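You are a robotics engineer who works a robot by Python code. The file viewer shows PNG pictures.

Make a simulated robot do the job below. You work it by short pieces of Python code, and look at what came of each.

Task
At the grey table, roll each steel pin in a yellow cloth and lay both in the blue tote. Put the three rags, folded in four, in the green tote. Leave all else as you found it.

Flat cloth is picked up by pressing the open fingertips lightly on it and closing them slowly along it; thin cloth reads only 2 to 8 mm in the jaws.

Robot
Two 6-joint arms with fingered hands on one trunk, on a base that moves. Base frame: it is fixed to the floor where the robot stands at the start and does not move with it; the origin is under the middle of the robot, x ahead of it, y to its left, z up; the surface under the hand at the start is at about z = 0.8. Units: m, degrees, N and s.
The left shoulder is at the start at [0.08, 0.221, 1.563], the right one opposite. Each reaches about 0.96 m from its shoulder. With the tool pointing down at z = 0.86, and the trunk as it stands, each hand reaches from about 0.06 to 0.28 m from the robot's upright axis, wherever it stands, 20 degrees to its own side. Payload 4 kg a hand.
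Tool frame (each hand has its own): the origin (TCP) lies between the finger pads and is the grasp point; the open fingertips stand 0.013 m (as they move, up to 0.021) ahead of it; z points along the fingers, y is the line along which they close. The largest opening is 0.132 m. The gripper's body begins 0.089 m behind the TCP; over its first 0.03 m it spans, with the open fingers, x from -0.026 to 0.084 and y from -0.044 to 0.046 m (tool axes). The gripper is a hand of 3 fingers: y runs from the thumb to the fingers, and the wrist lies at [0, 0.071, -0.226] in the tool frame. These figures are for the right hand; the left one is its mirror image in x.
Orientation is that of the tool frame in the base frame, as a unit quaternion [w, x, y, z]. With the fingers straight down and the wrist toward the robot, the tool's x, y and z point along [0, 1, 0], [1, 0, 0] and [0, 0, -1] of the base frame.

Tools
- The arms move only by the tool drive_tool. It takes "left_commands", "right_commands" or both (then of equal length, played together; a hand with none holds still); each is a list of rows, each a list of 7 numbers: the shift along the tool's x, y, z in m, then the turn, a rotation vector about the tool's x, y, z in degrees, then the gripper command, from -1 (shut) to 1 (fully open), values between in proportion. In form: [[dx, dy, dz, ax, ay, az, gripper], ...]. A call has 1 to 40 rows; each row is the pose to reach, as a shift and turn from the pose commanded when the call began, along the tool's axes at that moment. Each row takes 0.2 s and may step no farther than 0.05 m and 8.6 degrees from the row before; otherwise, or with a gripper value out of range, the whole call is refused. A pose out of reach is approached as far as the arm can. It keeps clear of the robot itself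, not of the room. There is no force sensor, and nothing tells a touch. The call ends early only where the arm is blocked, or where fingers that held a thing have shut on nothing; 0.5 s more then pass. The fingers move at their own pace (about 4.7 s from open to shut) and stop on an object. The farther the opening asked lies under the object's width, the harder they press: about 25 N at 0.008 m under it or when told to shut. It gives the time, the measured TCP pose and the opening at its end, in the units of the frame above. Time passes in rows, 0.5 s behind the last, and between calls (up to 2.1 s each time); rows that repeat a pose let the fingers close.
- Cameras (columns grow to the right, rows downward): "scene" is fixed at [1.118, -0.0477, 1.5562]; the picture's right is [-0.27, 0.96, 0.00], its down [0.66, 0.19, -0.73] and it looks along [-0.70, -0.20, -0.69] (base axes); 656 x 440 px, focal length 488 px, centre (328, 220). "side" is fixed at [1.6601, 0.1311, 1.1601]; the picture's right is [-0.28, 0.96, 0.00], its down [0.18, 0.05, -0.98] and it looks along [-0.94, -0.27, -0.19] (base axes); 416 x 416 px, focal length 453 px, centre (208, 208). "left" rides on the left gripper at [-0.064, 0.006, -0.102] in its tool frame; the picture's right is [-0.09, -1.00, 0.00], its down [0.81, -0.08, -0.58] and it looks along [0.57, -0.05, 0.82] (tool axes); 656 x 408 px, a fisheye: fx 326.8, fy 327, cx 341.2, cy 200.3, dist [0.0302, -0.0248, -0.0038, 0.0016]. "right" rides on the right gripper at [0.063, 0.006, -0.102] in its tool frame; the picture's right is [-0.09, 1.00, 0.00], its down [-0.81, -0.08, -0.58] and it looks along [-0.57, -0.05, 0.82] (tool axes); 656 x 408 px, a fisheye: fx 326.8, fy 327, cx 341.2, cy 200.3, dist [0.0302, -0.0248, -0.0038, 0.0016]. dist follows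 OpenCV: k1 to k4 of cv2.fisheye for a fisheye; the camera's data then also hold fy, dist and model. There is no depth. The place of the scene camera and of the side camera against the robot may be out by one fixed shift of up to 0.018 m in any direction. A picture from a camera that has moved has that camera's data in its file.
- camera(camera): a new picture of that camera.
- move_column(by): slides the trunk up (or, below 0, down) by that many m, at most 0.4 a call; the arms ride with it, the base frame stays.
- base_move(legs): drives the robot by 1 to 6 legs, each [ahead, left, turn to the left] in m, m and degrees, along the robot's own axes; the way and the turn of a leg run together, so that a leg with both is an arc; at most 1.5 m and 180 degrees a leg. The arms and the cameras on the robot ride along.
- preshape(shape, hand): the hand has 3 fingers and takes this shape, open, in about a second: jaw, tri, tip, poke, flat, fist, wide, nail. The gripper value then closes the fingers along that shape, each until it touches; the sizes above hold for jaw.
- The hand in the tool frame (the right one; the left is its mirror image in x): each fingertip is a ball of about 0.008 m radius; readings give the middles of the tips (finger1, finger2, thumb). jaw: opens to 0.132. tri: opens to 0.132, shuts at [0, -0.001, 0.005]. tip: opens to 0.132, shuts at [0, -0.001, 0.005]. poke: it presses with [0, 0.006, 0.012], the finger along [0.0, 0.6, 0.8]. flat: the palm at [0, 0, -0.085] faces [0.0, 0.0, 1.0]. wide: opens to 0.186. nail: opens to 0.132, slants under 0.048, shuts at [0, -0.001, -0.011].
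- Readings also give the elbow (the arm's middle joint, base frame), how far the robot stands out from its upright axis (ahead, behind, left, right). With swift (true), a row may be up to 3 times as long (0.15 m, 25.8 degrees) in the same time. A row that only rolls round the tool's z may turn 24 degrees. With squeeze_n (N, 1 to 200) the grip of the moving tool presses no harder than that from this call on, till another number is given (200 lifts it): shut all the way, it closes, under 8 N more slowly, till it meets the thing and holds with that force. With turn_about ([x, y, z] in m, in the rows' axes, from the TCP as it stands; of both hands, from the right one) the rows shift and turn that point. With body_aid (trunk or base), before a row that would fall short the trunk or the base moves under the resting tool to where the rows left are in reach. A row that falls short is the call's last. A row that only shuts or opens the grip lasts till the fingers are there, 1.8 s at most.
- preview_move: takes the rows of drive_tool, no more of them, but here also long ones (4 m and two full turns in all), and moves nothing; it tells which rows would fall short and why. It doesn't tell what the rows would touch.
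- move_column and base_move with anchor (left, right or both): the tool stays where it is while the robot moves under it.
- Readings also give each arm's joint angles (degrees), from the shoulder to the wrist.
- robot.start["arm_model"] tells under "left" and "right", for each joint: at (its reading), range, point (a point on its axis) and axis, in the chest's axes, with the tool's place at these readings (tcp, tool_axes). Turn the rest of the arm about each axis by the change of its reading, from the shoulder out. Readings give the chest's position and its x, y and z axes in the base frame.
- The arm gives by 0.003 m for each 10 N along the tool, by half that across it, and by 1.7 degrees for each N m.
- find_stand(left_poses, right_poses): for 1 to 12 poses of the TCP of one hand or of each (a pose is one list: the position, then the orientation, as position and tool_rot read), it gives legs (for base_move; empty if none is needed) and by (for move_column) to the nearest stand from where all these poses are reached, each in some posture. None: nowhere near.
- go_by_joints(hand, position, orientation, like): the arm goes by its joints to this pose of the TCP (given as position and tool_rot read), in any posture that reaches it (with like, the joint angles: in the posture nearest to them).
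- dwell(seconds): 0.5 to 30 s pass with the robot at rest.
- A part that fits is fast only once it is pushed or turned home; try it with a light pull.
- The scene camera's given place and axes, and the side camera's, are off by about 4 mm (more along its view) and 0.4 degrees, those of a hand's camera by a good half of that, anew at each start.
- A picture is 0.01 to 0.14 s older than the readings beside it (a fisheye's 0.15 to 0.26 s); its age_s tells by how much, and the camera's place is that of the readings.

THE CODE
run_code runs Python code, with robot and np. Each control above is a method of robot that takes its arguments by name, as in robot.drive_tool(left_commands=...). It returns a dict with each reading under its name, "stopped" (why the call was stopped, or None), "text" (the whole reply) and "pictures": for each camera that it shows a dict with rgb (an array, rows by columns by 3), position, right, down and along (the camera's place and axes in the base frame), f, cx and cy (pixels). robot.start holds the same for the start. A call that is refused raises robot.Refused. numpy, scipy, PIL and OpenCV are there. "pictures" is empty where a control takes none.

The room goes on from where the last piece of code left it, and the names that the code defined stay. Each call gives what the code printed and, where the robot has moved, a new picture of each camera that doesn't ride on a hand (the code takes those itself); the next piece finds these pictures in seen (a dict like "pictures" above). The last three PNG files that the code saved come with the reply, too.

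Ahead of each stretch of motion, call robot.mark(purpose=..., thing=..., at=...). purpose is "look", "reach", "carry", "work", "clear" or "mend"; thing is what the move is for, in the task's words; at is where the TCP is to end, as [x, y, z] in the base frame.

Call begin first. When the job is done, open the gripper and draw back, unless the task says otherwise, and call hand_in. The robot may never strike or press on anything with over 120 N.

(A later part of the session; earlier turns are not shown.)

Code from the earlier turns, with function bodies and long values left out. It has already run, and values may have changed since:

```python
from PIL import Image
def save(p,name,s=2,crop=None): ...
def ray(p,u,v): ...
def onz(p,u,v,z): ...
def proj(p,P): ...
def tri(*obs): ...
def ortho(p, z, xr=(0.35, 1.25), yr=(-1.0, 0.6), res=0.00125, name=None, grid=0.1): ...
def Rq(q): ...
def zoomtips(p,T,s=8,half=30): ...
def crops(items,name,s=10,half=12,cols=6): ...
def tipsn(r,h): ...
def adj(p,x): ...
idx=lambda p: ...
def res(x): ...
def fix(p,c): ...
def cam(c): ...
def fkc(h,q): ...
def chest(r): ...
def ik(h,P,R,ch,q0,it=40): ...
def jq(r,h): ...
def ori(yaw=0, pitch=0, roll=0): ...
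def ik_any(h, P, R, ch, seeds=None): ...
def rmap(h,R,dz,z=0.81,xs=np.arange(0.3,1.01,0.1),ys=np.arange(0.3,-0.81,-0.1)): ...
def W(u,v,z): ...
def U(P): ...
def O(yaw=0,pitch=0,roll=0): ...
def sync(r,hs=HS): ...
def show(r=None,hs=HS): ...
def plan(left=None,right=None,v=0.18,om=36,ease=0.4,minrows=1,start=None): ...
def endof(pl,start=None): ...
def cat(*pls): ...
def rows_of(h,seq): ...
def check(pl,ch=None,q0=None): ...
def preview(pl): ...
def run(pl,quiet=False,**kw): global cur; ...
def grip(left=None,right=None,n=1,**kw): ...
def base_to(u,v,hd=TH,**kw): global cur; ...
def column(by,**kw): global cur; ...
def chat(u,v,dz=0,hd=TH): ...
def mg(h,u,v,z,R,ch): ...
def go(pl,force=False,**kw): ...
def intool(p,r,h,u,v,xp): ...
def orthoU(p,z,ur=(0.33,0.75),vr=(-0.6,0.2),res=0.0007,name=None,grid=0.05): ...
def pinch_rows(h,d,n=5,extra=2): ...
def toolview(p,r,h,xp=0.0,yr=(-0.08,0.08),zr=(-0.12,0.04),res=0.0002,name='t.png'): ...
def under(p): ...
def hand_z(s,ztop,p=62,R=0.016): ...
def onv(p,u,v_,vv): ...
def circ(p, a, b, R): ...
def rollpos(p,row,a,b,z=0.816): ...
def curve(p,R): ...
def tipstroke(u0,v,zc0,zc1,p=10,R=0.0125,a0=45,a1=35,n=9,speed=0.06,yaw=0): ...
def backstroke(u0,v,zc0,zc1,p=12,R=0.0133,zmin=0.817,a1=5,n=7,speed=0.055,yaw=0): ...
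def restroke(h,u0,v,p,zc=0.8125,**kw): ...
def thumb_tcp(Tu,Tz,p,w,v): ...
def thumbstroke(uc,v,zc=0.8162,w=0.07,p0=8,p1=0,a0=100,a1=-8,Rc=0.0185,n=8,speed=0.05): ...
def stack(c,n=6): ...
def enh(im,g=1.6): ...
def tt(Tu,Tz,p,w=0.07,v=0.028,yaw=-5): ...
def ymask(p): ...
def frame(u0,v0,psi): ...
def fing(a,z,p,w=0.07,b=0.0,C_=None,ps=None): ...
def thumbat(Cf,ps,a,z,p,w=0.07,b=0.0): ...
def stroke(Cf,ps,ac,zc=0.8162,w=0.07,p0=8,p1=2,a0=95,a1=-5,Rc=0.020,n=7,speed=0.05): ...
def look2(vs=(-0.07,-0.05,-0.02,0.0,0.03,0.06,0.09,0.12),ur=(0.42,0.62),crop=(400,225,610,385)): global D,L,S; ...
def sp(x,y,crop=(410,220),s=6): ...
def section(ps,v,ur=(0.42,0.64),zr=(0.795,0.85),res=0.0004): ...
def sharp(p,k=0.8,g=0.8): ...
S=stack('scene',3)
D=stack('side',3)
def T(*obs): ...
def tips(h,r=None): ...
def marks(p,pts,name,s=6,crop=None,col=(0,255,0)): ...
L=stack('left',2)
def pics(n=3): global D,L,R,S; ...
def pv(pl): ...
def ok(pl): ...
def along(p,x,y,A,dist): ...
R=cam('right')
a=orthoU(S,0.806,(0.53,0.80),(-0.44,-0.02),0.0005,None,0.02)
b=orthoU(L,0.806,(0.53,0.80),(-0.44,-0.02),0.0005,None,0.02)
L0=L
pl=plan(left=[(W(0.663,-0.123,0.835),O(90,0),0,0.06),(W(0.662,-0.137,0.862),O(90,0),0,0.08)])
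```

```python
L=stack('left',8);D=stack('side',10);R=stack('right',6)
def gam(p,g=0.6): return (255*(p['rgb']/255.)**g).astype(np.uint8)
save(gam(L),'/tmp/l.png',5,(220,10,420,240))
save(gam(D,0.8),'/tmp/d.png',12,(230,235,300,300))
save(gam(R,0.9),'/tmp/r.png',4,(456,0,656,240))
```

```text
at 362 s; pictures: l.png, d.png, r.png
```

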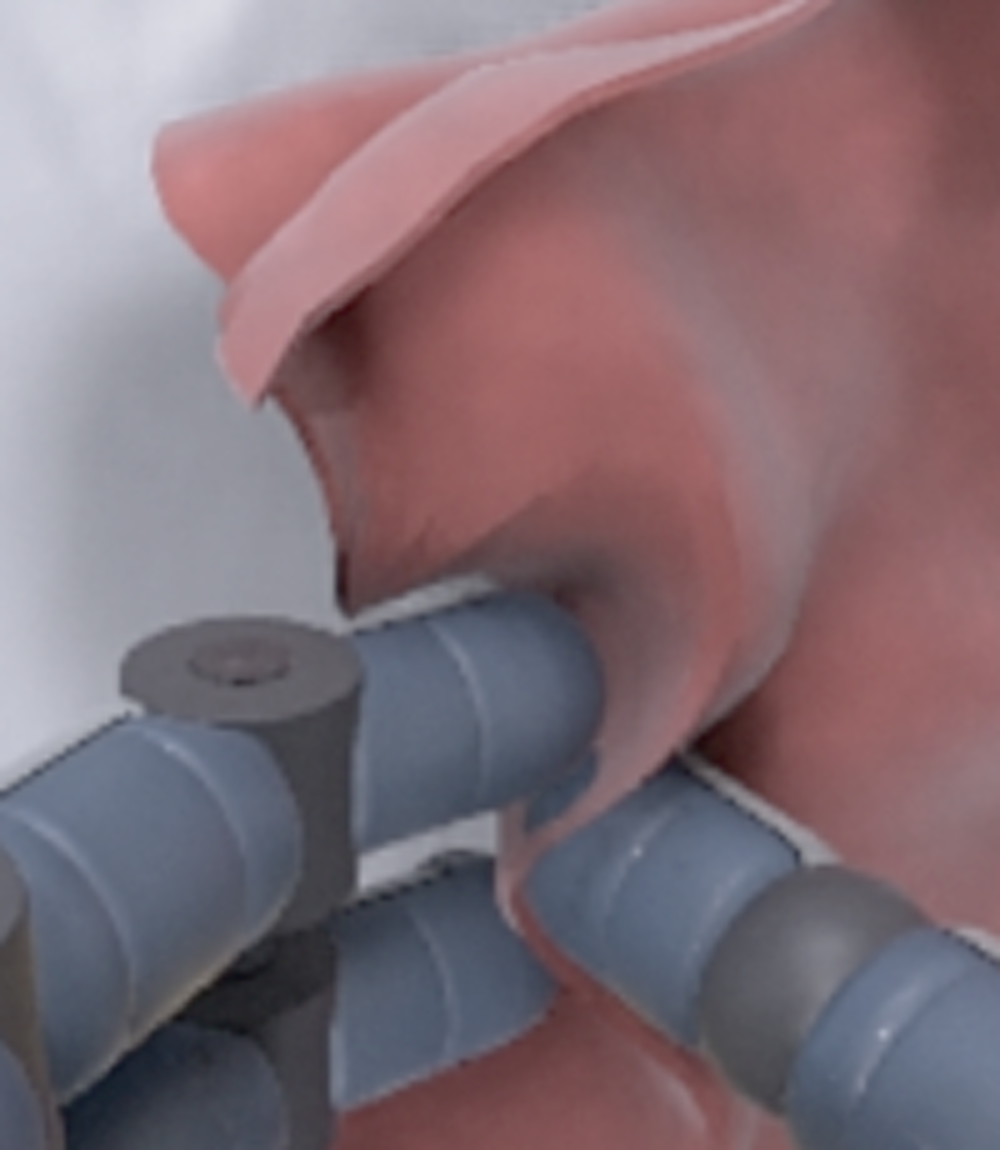

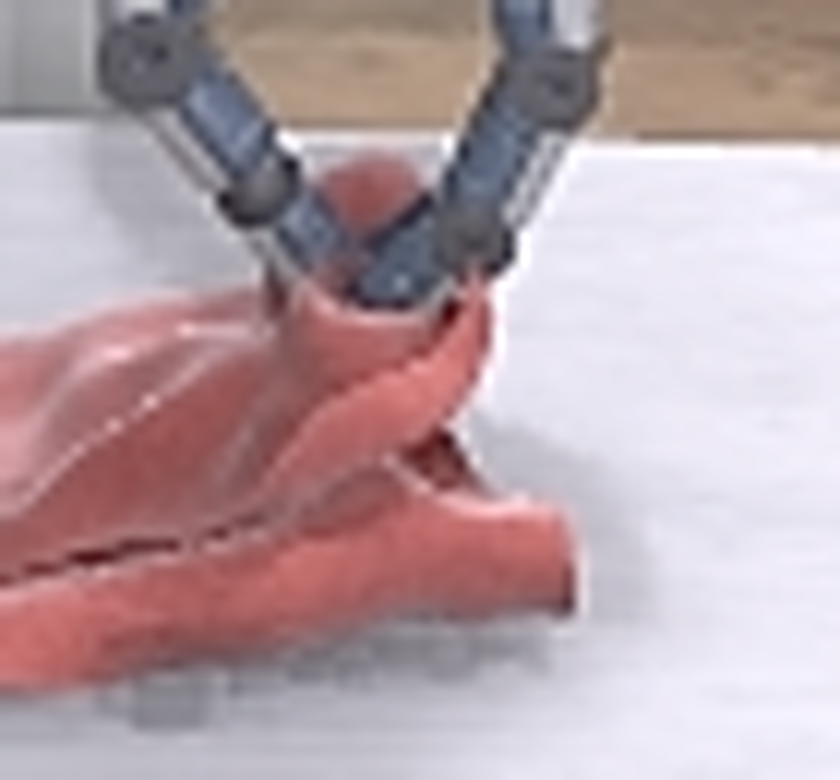

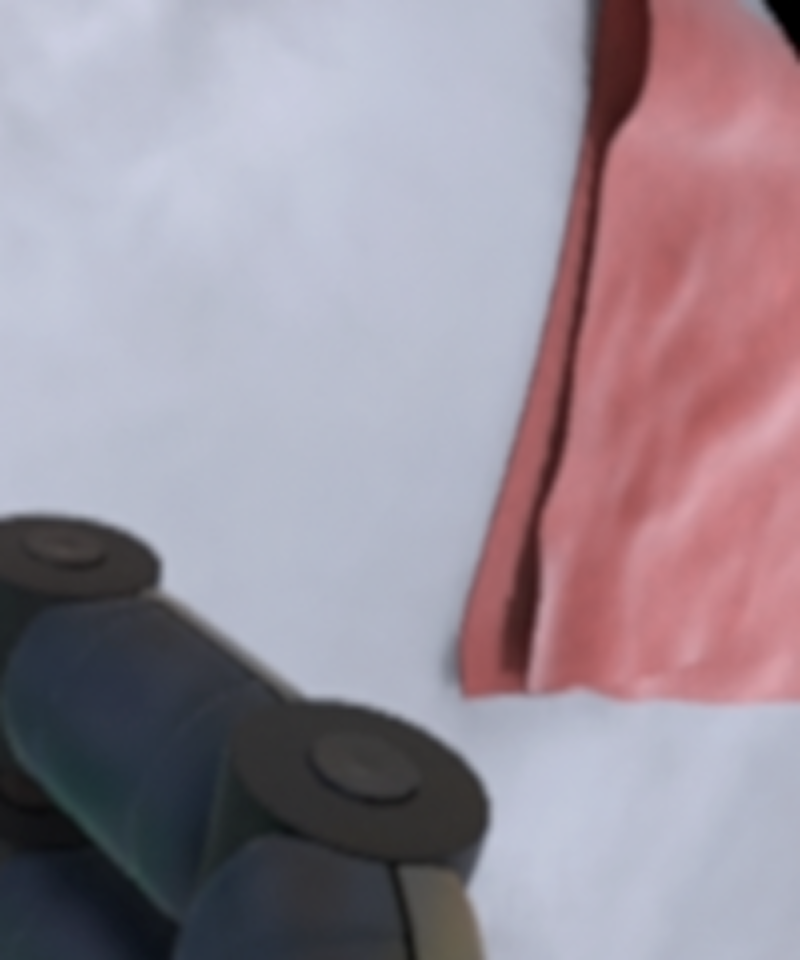

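```python
robot.mark(purpose='work',thing='red rag (second fold)',at=list(W(0.66,-0.245,0.918)))
pl=plan(left=[(W(0.661,-0.175,0.902),O(90,0),0,0.10),(W(0.660,-0.245,0.918),O(90,0),0,0.10)])
go(pl)
pics(4)
save(L,'/tmp/l.png',2)
save(S,'/tmp/s.png',4,(230,250,500,430))
save(D,'/tmp/d.png',6,(130,200,310,310))
```

```text
left 9 rows margins [32, 32, 31, 32, 32, 34, 35, 37, 37] q end [-17.  -7.  94.  39. -77. 101.] maxdq 3
NOTE ["left joints allow a turn about the tool's z of: [60.0, -50.0]"]
t 364.6 stopped None base [0.3008, -0.2602, 9.1] chest z 1.5775
  left uvz [ 0.6596 -0.2446  0.9178] err mm [-0.4  0.4 -0.2] deg [ 0.1 -0.   0. ] w 0.0 tips [[-0.0115, 0.0074, 0.0045], [0.0118, 0.0084, 0.0048], [-0.0001, -0.0042, 0.0028]] q [-16.6, -6.7, 0.0, 93.6, 39.1, -77.3, 100.4]
at 365 s; pictures: scene, side, l.png, s.png, d.png
```

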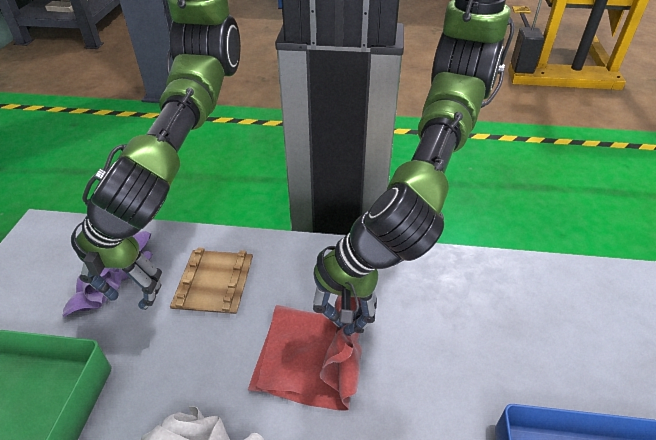

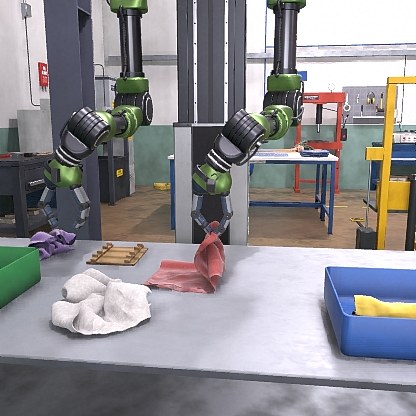

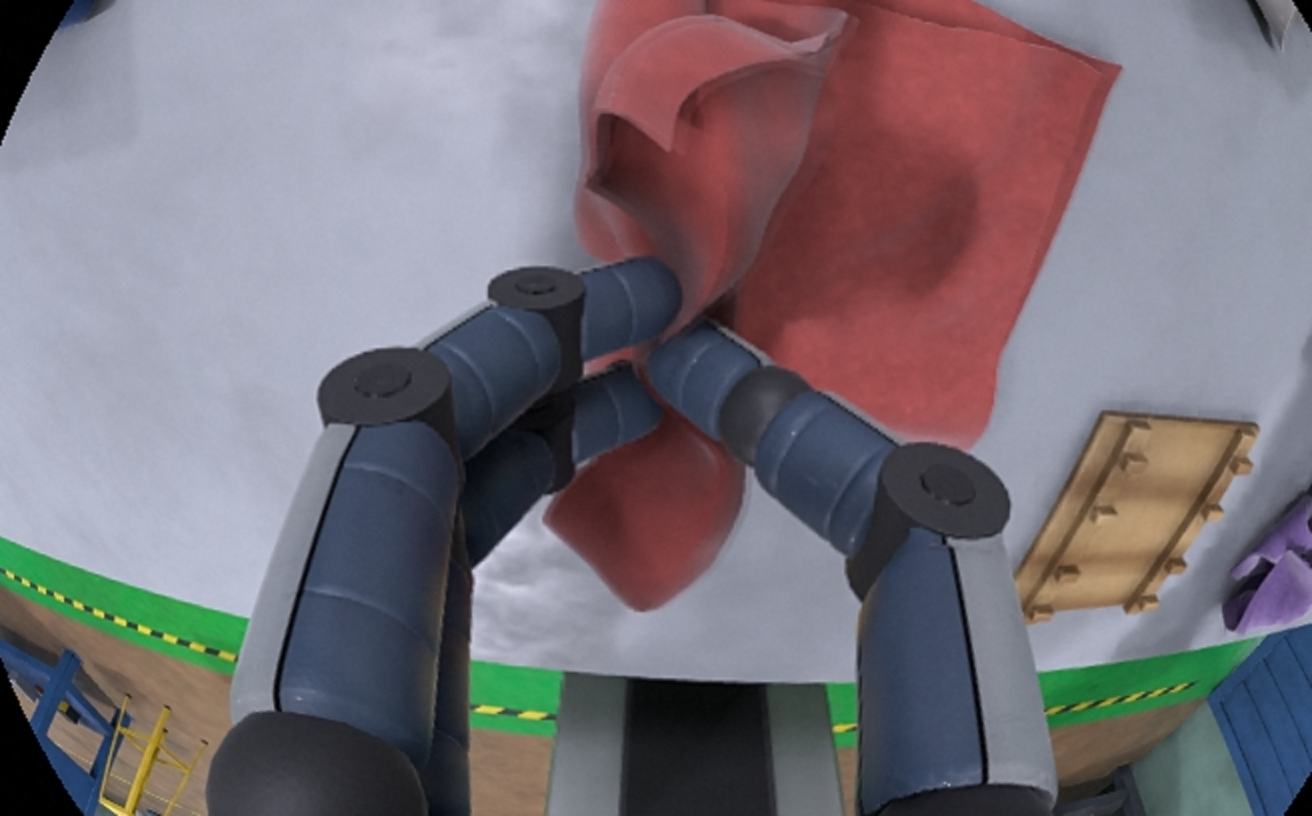

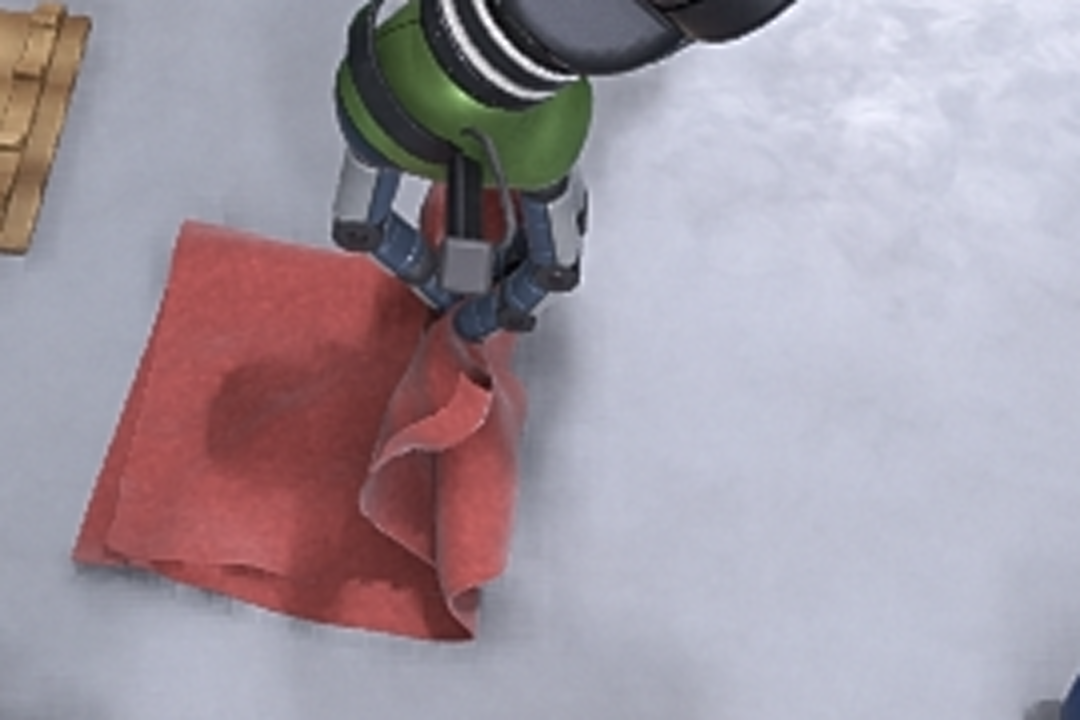

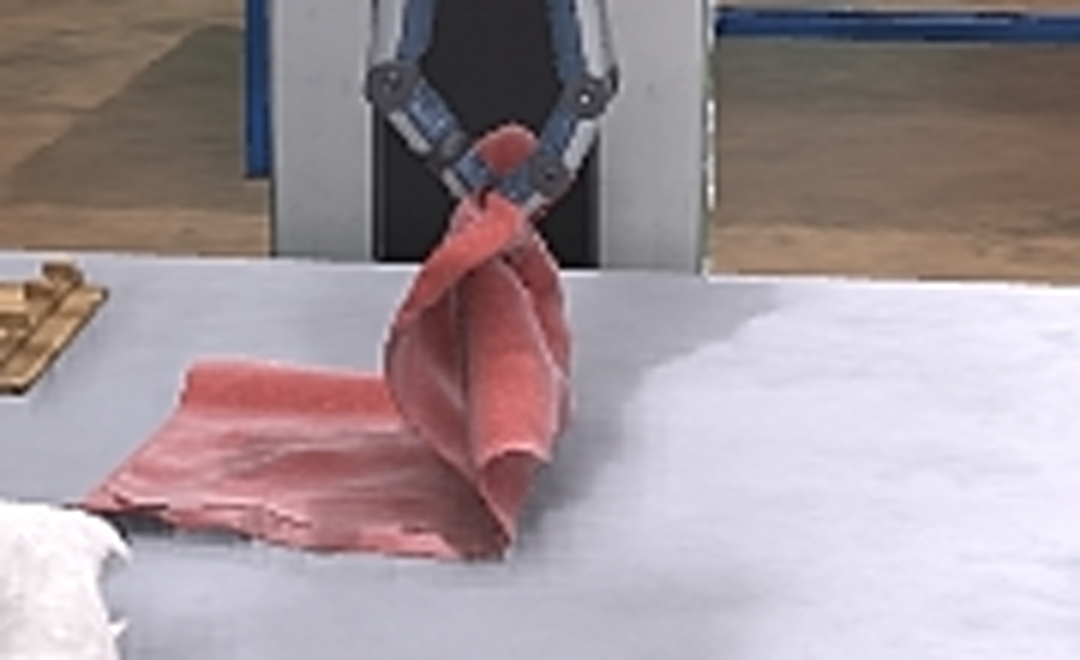

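```python
robot.mark(purpose='work',thing='red rag (second fold)',at=list(W(0.656,-0.358,0.836)))
pl=plan(left=[(W(0.658,-0.305,0.897),O(90,0),0,0.16),(W(0.657,-0.345,0.860),O(90,0),0,0.14),(W(0.656,-0.358,0.836),O(90,0),0,0.1)])
go(pl)
pics(4)
save(L,'/tmp/l.png',2)
save(S,'/tmp/s.png',4,(180,250,450,430))
save(D,'/tmp/d.png',7,(120,215,260,305))
```

```text
left 8 rows margins [38, 41, 45, 49, 53, 57, 59, 59] q end [-34.   4.  67.  41. -55. 104.] maxdq 6
NOTE ["left joints allow a turn about the tool's z of: [300.0, -40.0]"]
t 366.7 stopped None base [0.3008, -0.2602, 9.1] chest z 1.5775
  left uvz [ 0.6554 -0.358   0.836 ] err mm [-0.6  0.   0. ] deg [ 0.1 -0.   0. ] w 0.0 tips [[-0.0115, 0.0074, 0.0045], [0.0118, 0.0084, 0.0048], [-0.0001, -0.0042, 0.0028]] q [-33.5, 4.0, 0.0, 67.6, 41.1, -54.9, 103.7]
at 367 s; pictures: scene, side, l.png, s.png, d.png
```

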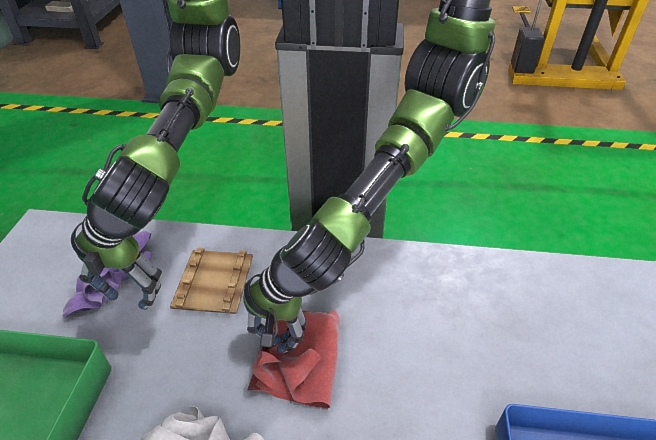

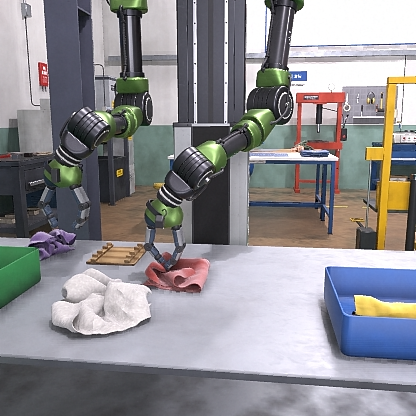

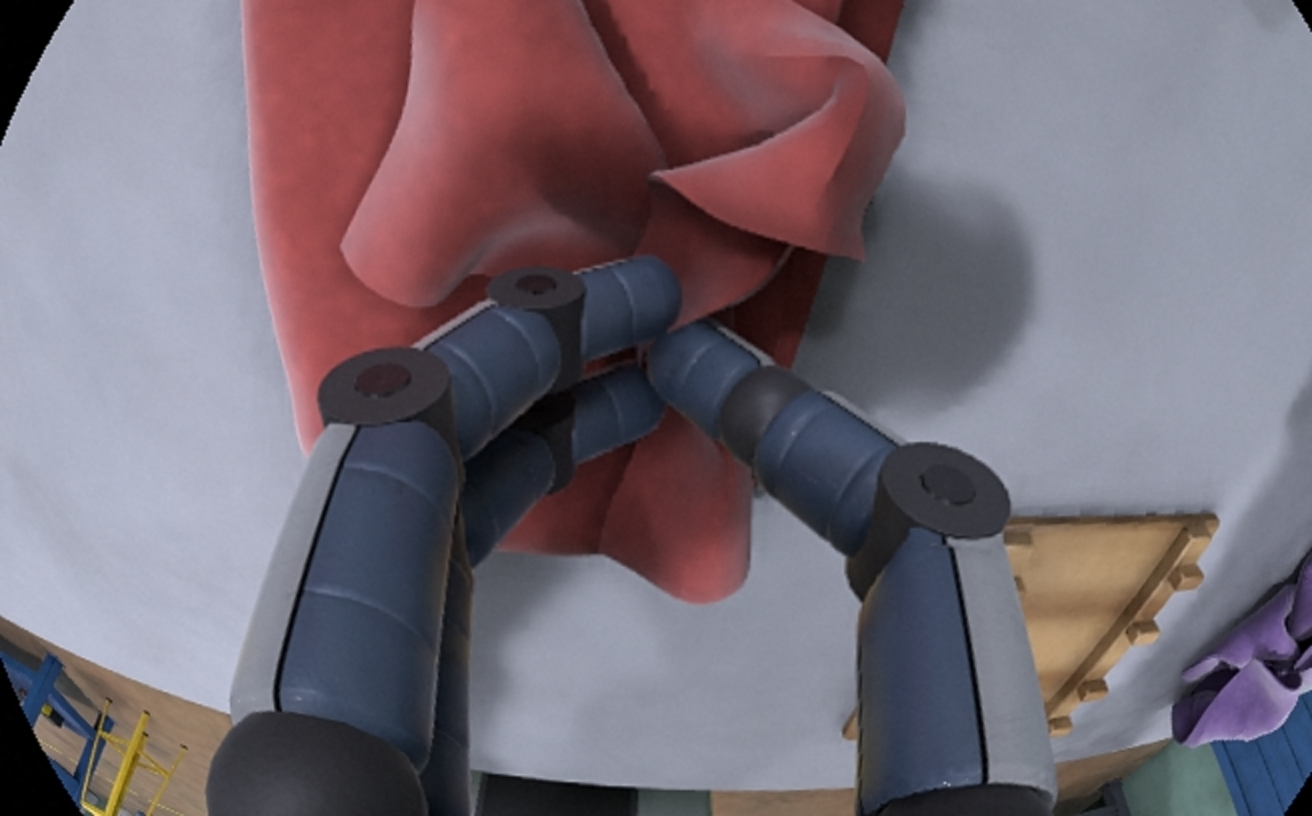

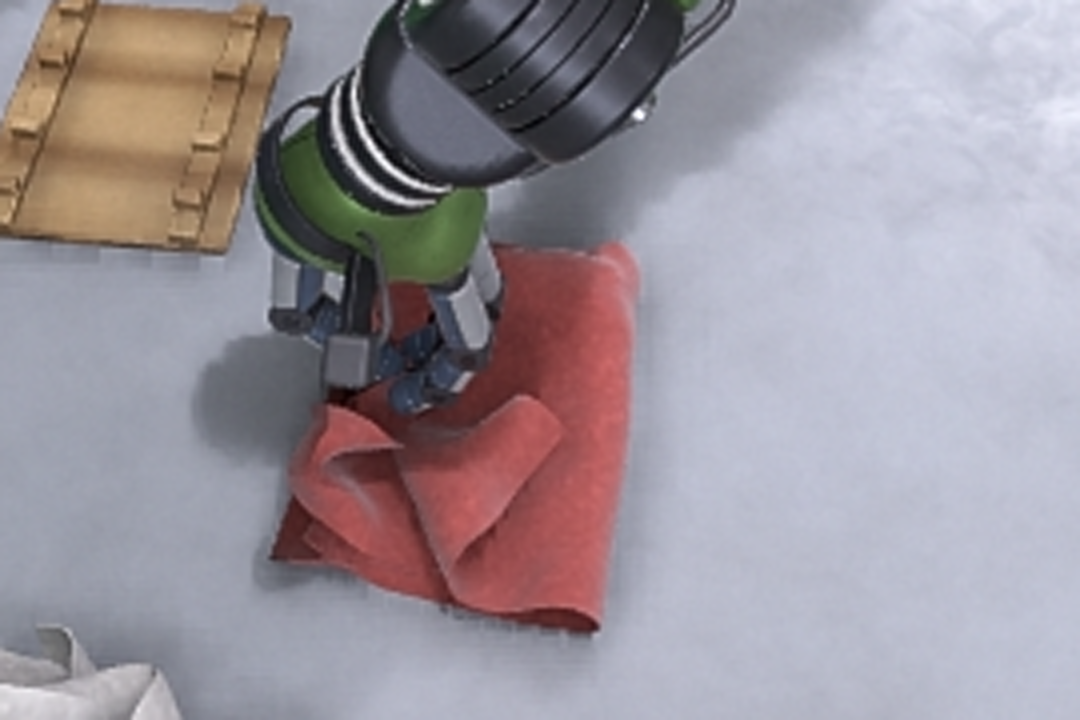

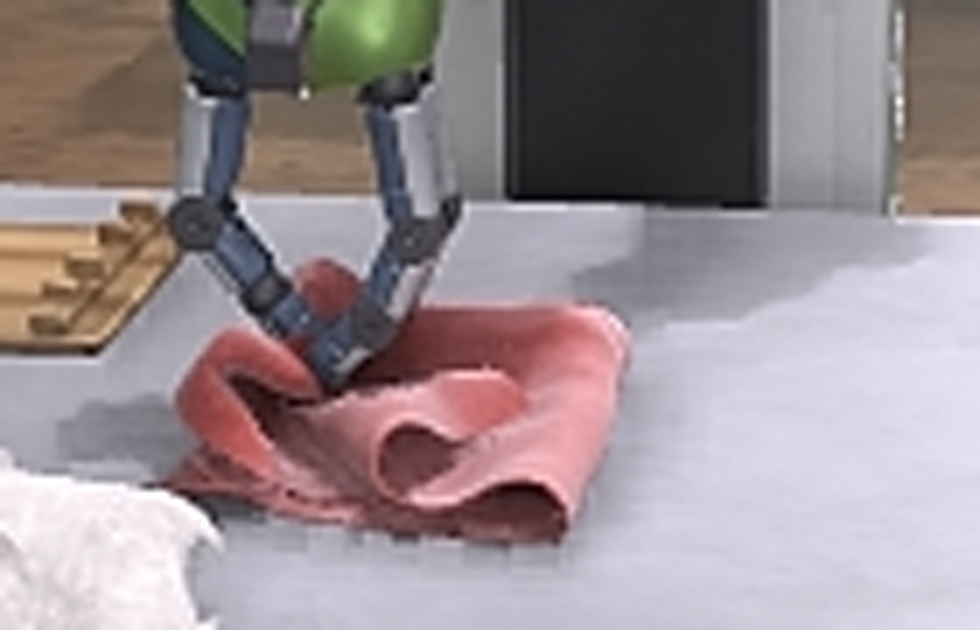

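```python
robot.mark(purpose='work',thing='red rag (second fold)',at=list(W(0.656,-0.425,0.832)))
k=[(-0.360,0.833,0.034),(-0.361,0.831,0.034),(-0.361,0.830,0.034),(-0.363,0.829,0.034),(-0.372,0.829,0.034),(-0.386,0.829,0.034),(-0.402,0.829,0.034),(-0.417,0.831,0.034),(-0.425,0.842,0.034),(-0.423,0.865,0.034),(-0.408,0.890,0.03),(-0.385,0.905,0.026),(-0.365,0.91,0.026),(-0.355,0.91,0.026)]
rows={'left':[(W(0.656+(0.008*max(0,i-9)),v,z),O(90,0),w) for i,(v,z,w) in enumerate(k)]}
go(rows)
pics(4)
save(L,'/tmp/l.png',2)
save(S,'/tmp/s.png',4,(180,250,450,430))
save(D,'/tmp/d.png',7,(120,215,260,305))
```

```text
left 14 rows margins [60, 61, 61, 61, 61, 59, 57, 55, 58, 58, 56, 51, 49, 48] q end [-31.   4.  80.  37. -67. 111.] maxdq 7
NOTE ["left joints allow a turn about the tool's z of: [100.0, -40.0]"]
t 370.3 stopped None base [0.3008, -0.2602, 9.1] chest z 1.5775
  left uvz [ 0.6877 -0.3549  0.9101] err mm [-0.3  0.1  0.1] deg [ 0.1 -0.   0.1] w 0.0259 tips [[-0.0124, 0.021, 0.0046], [0.0122, 0.0197, 0.0046], [0.0002, -0.0216, 0.004]] q [-30.6, 4.2, 0.0, 80.4, 37.2, -66.8, 110.5]
at 370 s; pictures: scene, side, l.png, s.png, d.png
```

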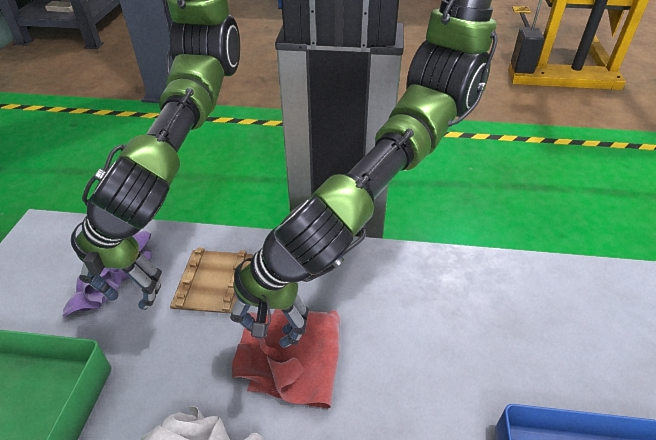

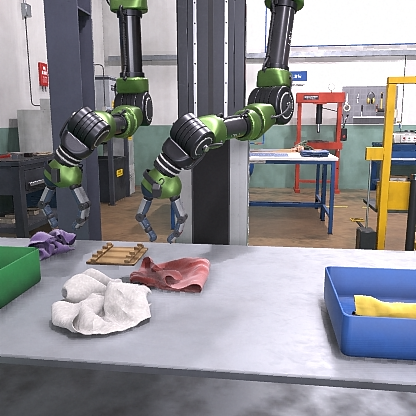

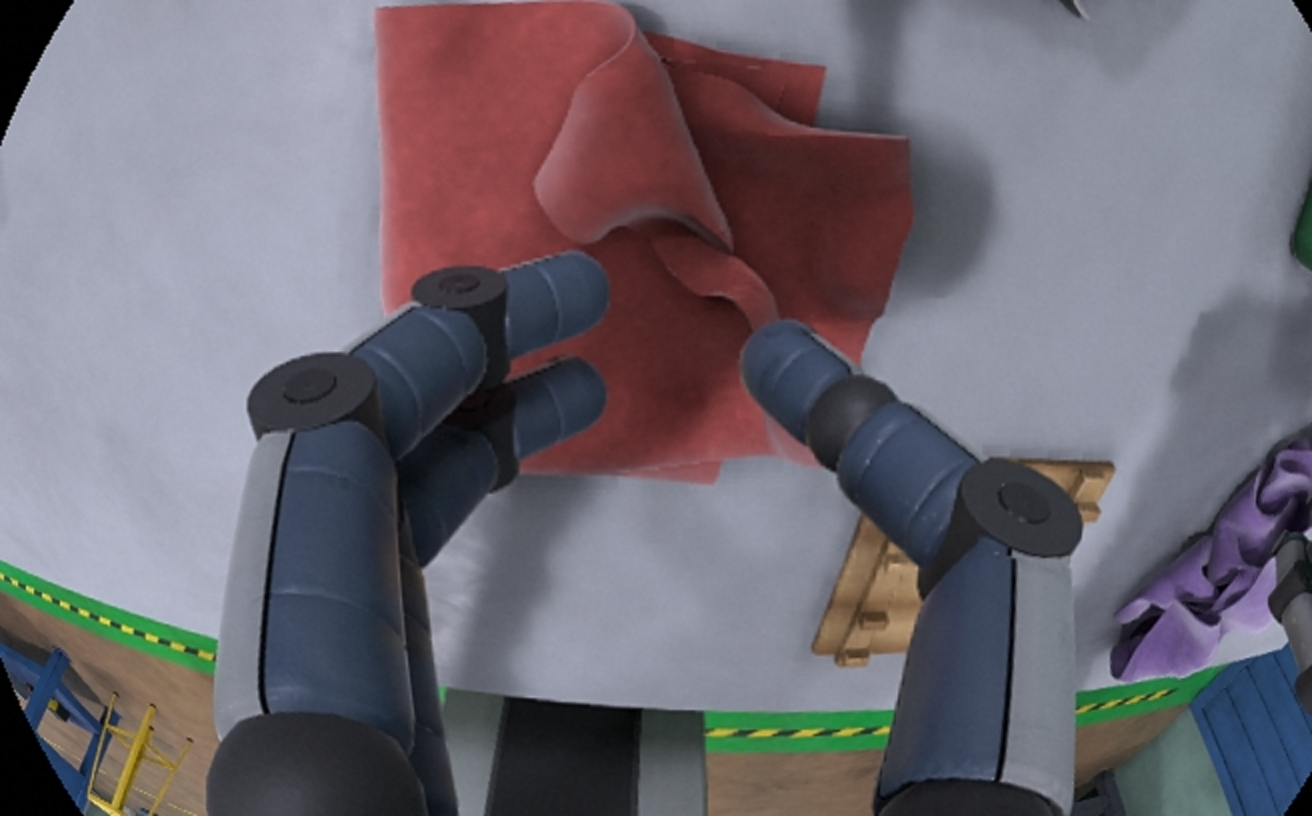

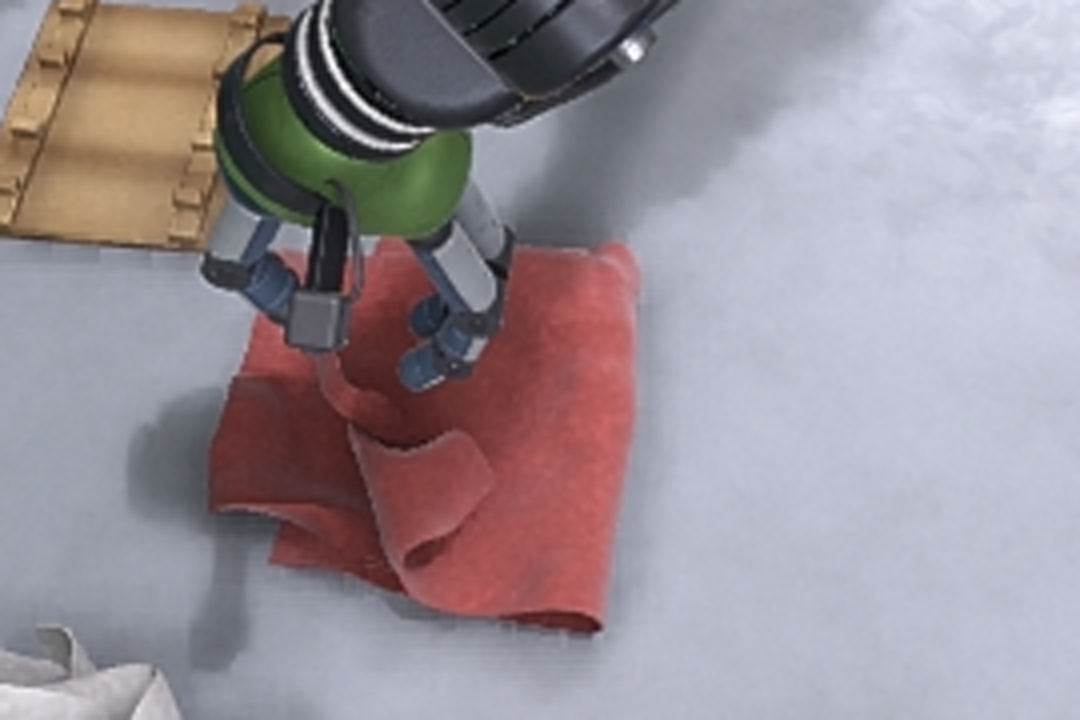

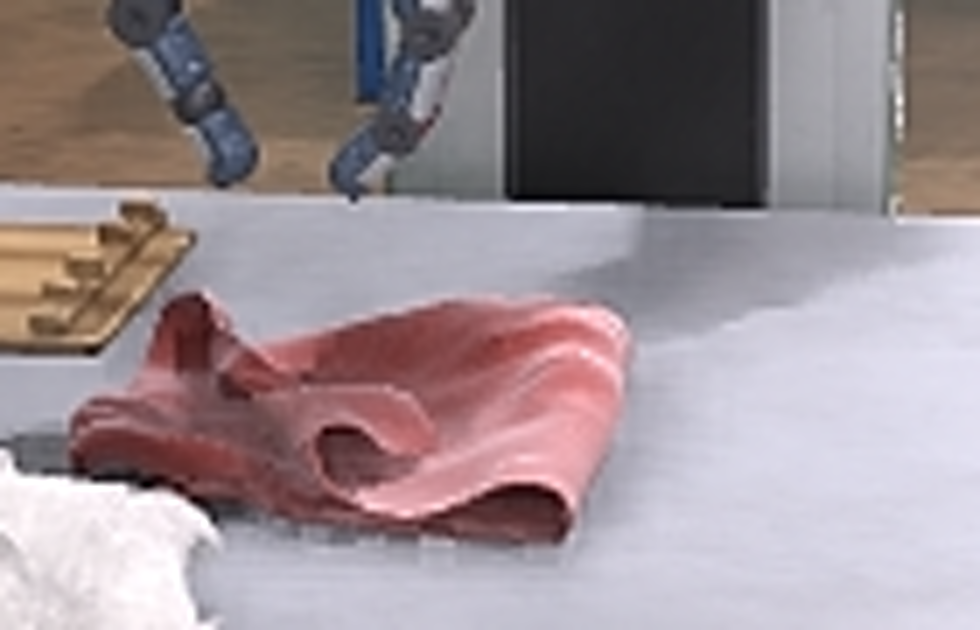

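```python
print('inner corner');T((L,454,68.5),(S,232.5,378),(D,130.5,281))
print('outer corner');T((L,267,92.5),(S,304,369.5),(D,182.6,277.9))
print('apex');T((L,297.5,121),(S,294.5,357.5),(D,175,270))
print('crease end');T((L,366,125),(S,267.5,356))
print('bottom corner');T((L,412.5,33.5),(S,248,390))
print('spine far');T((L,188,4.5),(S,331,406.5),(D,202,289.5))
print('near spine end');T((S,250,313),(D,147,256.5))
a=orthoU(S,0.815,(0.53,0.78),(-0.47,-0.19),0.0004,None,0.02);b=orthoU(L,0.815,(0.53,0.78),(-0.47,-0.19),0.0004,None,0.02)
Image.fromarray(np.hstack([a,b])).save('/tmp/o.png')
R=stack('right',5);save(R,'/tmp/r.png',4,(456,0,656,240))
```

```text
inner corner
[ 0.7175 -0.4248  0.809 ] [0.0011 0.001  0.0014]
outer corner
[ 0.6892 -0.3087  0.8115] [0.0007 0.0007 0.0002]
apex
[ 0.6759 -0.3287  0.8245] [0.0022 0.0024 0.0006]
crease end
[ 0.6777 -0.3727  0.8238] [0.0001 0.0001]
bottom corner
[ 0.7359 -0.394   0.8121] [0.0002 0.0002]
spine far
[ 0.7467 -0.2555  0.8084] [0.0005 0.0007 0.0004]
near spine end
[ 0.5988 -0.4184  0.8308] [0.0024 0.0024]
at 370 s; pictures: o.png, r.png
```

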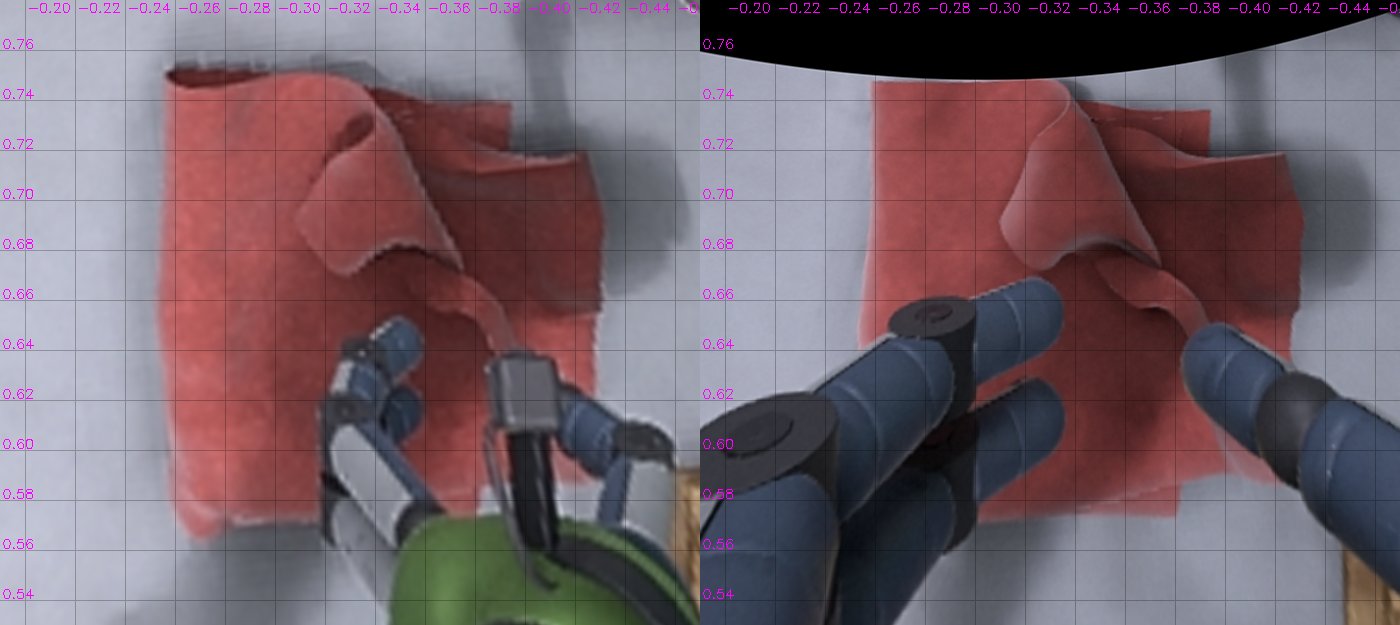

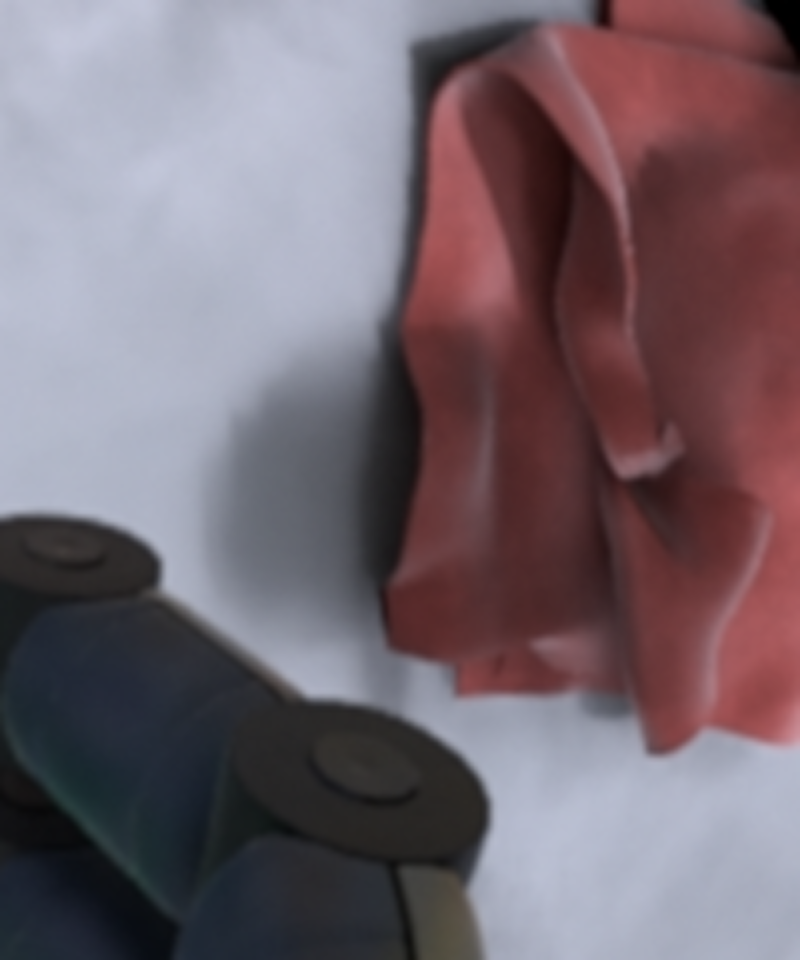

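```python
robot.mark(purpose='mend',thing='red rag (turned-back corner)',at=list(W(0.696,-0.325,0.8245)))
pl=plan(left=[(W(0.696,-0.326,0.85),O(92,0),0.026,0.12),(W(0.696,-0.325,0.8245),O(92,0),0.026,0.06)])
go(pl,quiet=True)
run({'left':pinch_rows('left',W(0,-0.010,0),4,2)},squeeze_n=20,quiet=True)
pl=plan(left=[(W(0.702,-0.348,0.843),O(92,0),0,0.06),(W(0.712,-0.372,0.853),O(92,0),0,0.08)])
go(pl)
pics(4)
save(L,'/tmp/l.png',2)
save(S,'/tmp/s.png',4,(180,250,450,430))
save(D,'/tmp/d.png',7,(120,215,260,305))
```

```text
left 7 rows margins [48, 50, 53, 55, 57, 58, 58] q end [-27.   8.  61.  43. -56.  97.] maxdq 4
NOTE ["left joints allow a turn about the tool's z of: [90.0, -50.0]"]
NOTE ["left joints allow a turn about the tool's z of: [80.0, -50.0]"]
left 6 rows margins [58, 59, 58, 58, 58, 58] q end [-31.  12.  60.  41. -56. 104.] maxdq 2
NOTE ["left joints allow a turn about the tool's z of: [80.0, -40.0]"]
t 376.4 stopped None base [0.3008, -0.2602, 9.1] chest z 1.5775
  left uvz [ 0.7119 -0.3717  0.8529] err mm [-0.1  0.3 -0.1] deg [ 0.1  0.2 -0. ] w 0.0 tips [[-0.0118, 0.0037, 0.005], [0.0117, 0.0039, 0.0054], [-0.0001, -0.0044, 0.0032]] q [-31.1, 12.1, 0.0, 60.3, 40.9, -56.0, 104.0]
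at 378 s; pictures: scene, side, l.png, s.png, d.png
```

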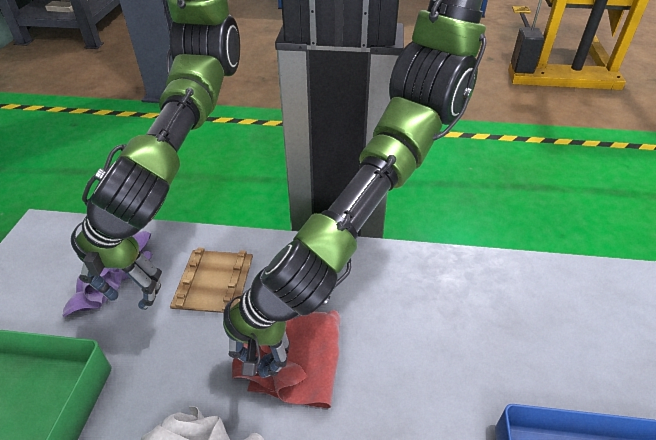

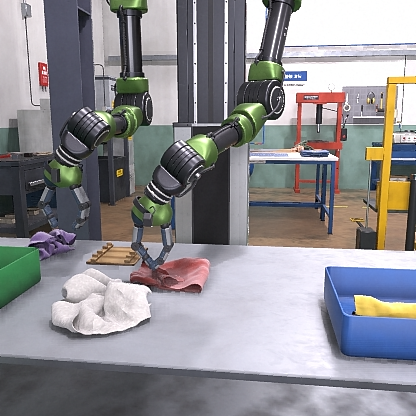

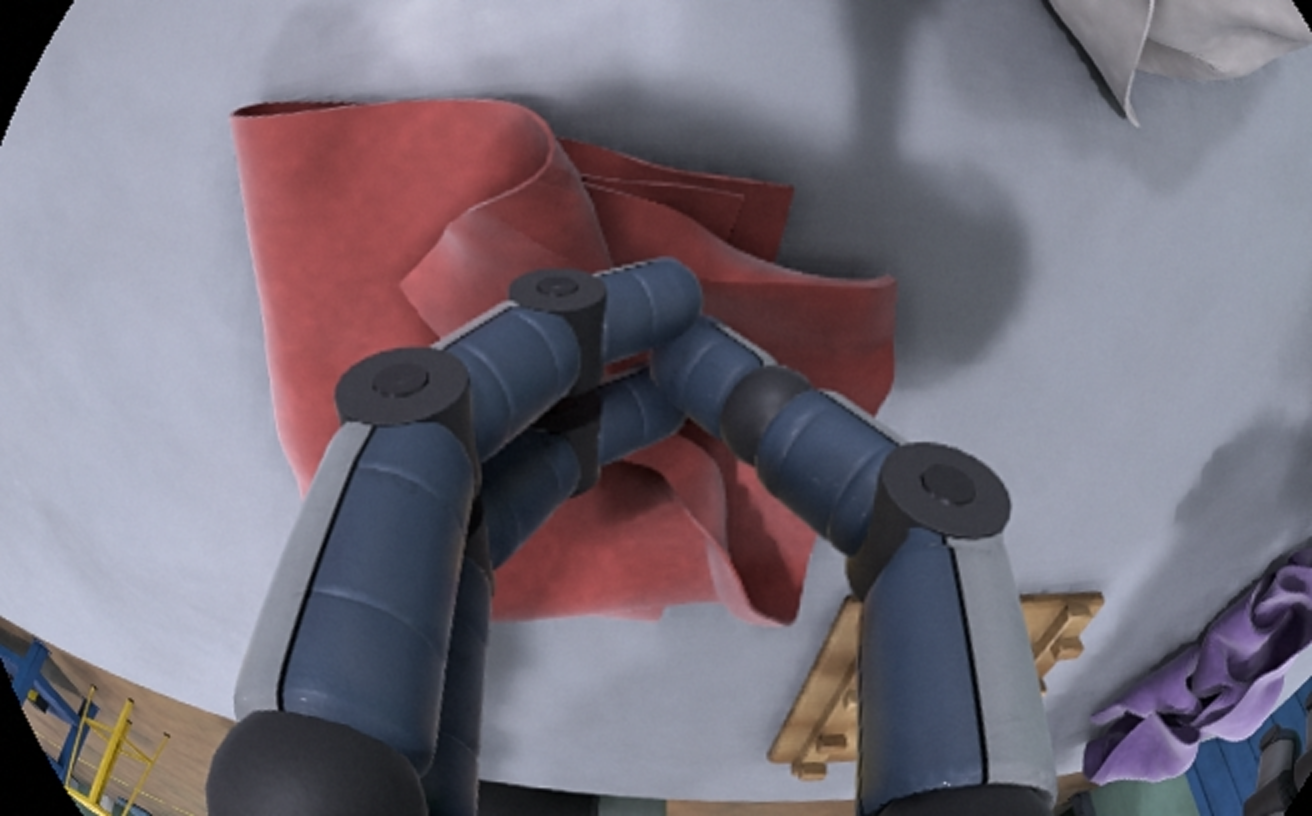

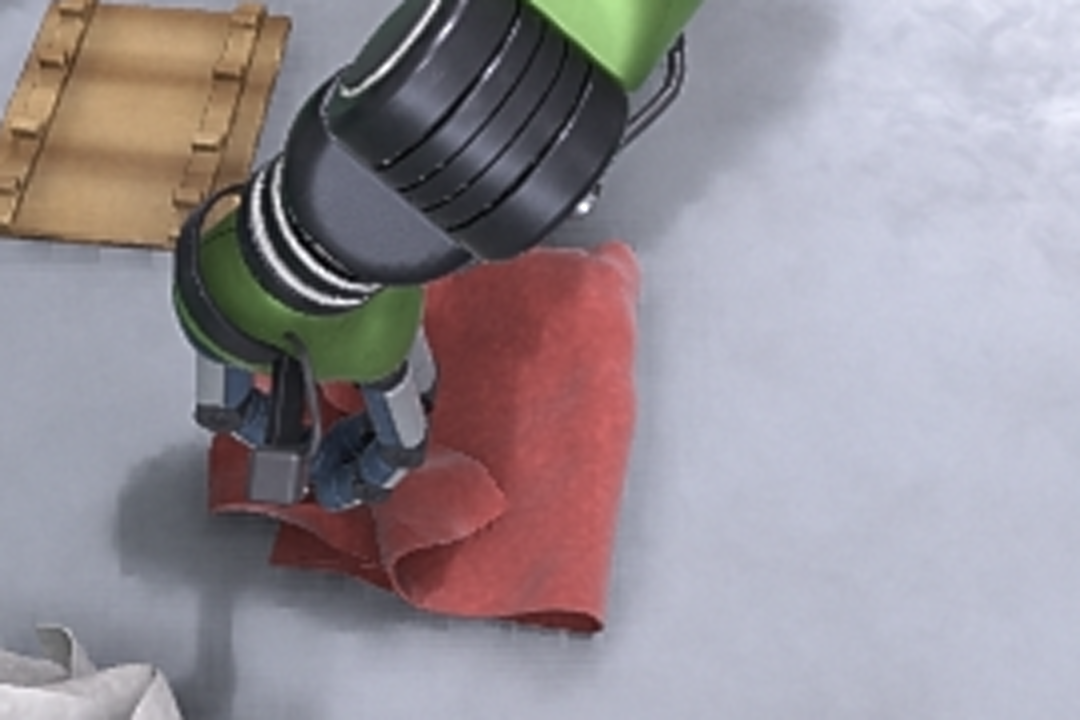

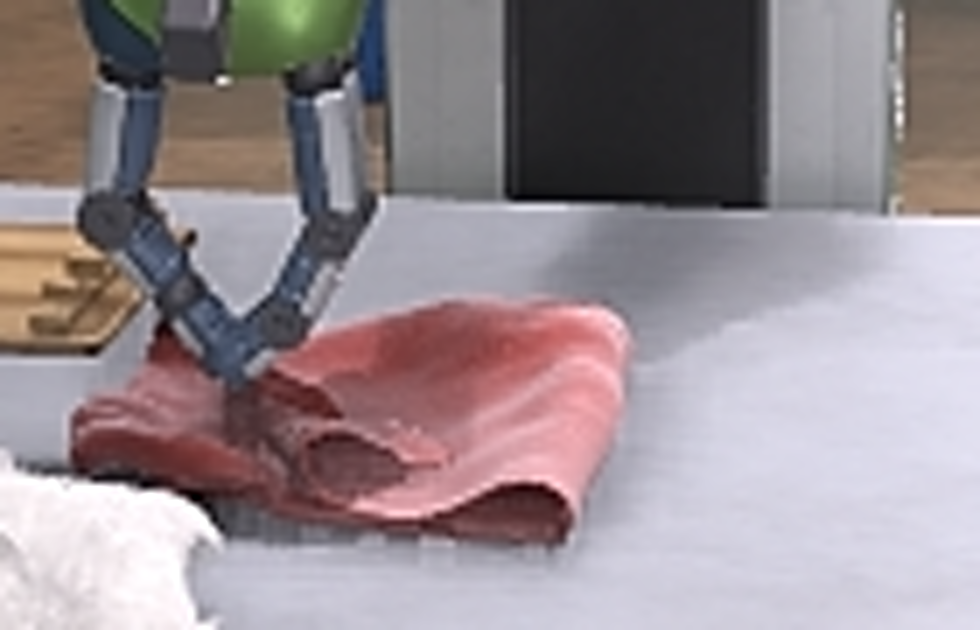

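```python
print('outer corner');T((L,201,143.5),(S,306.75,375.75),(D,183.6,280.7))
print('2nd corner');T((L,372,97.5),(S,257,386))
print('bottom corner');T((L,396,93),(S,248,390))
L=stack('left',6);S=stack('scene',8);D=stack('side',8)
save(S,'/tmp/s.png',10,(240,345,340,415));save(D,'/tmp/d.png',14,(150,255,215,300))
a=orthoU(S,0.812,(0.62,0.78),(-0.44,-0.23),0.0003,None,0.02);b=orthoU(L,0.812,(0.62,0.78),(-0.44,-0.23),0.0003,None,0.02)
Image.fromarray(np.hstack([a,b])).save('/tmp/o.png')
```

```text
outer corner
[ 0.6995 -0.3029  0.8092] [0.001  0.0014 0.0015]
2nd corner
[ 0.7388 -0.3789  0.833 ] [0.0029 0.0029]
bottom corner
[ 0.7394 -0.3927  0.8192] [0.0006 0.0006]
at 382 s; pictures: s.png, d.png, o.png
```

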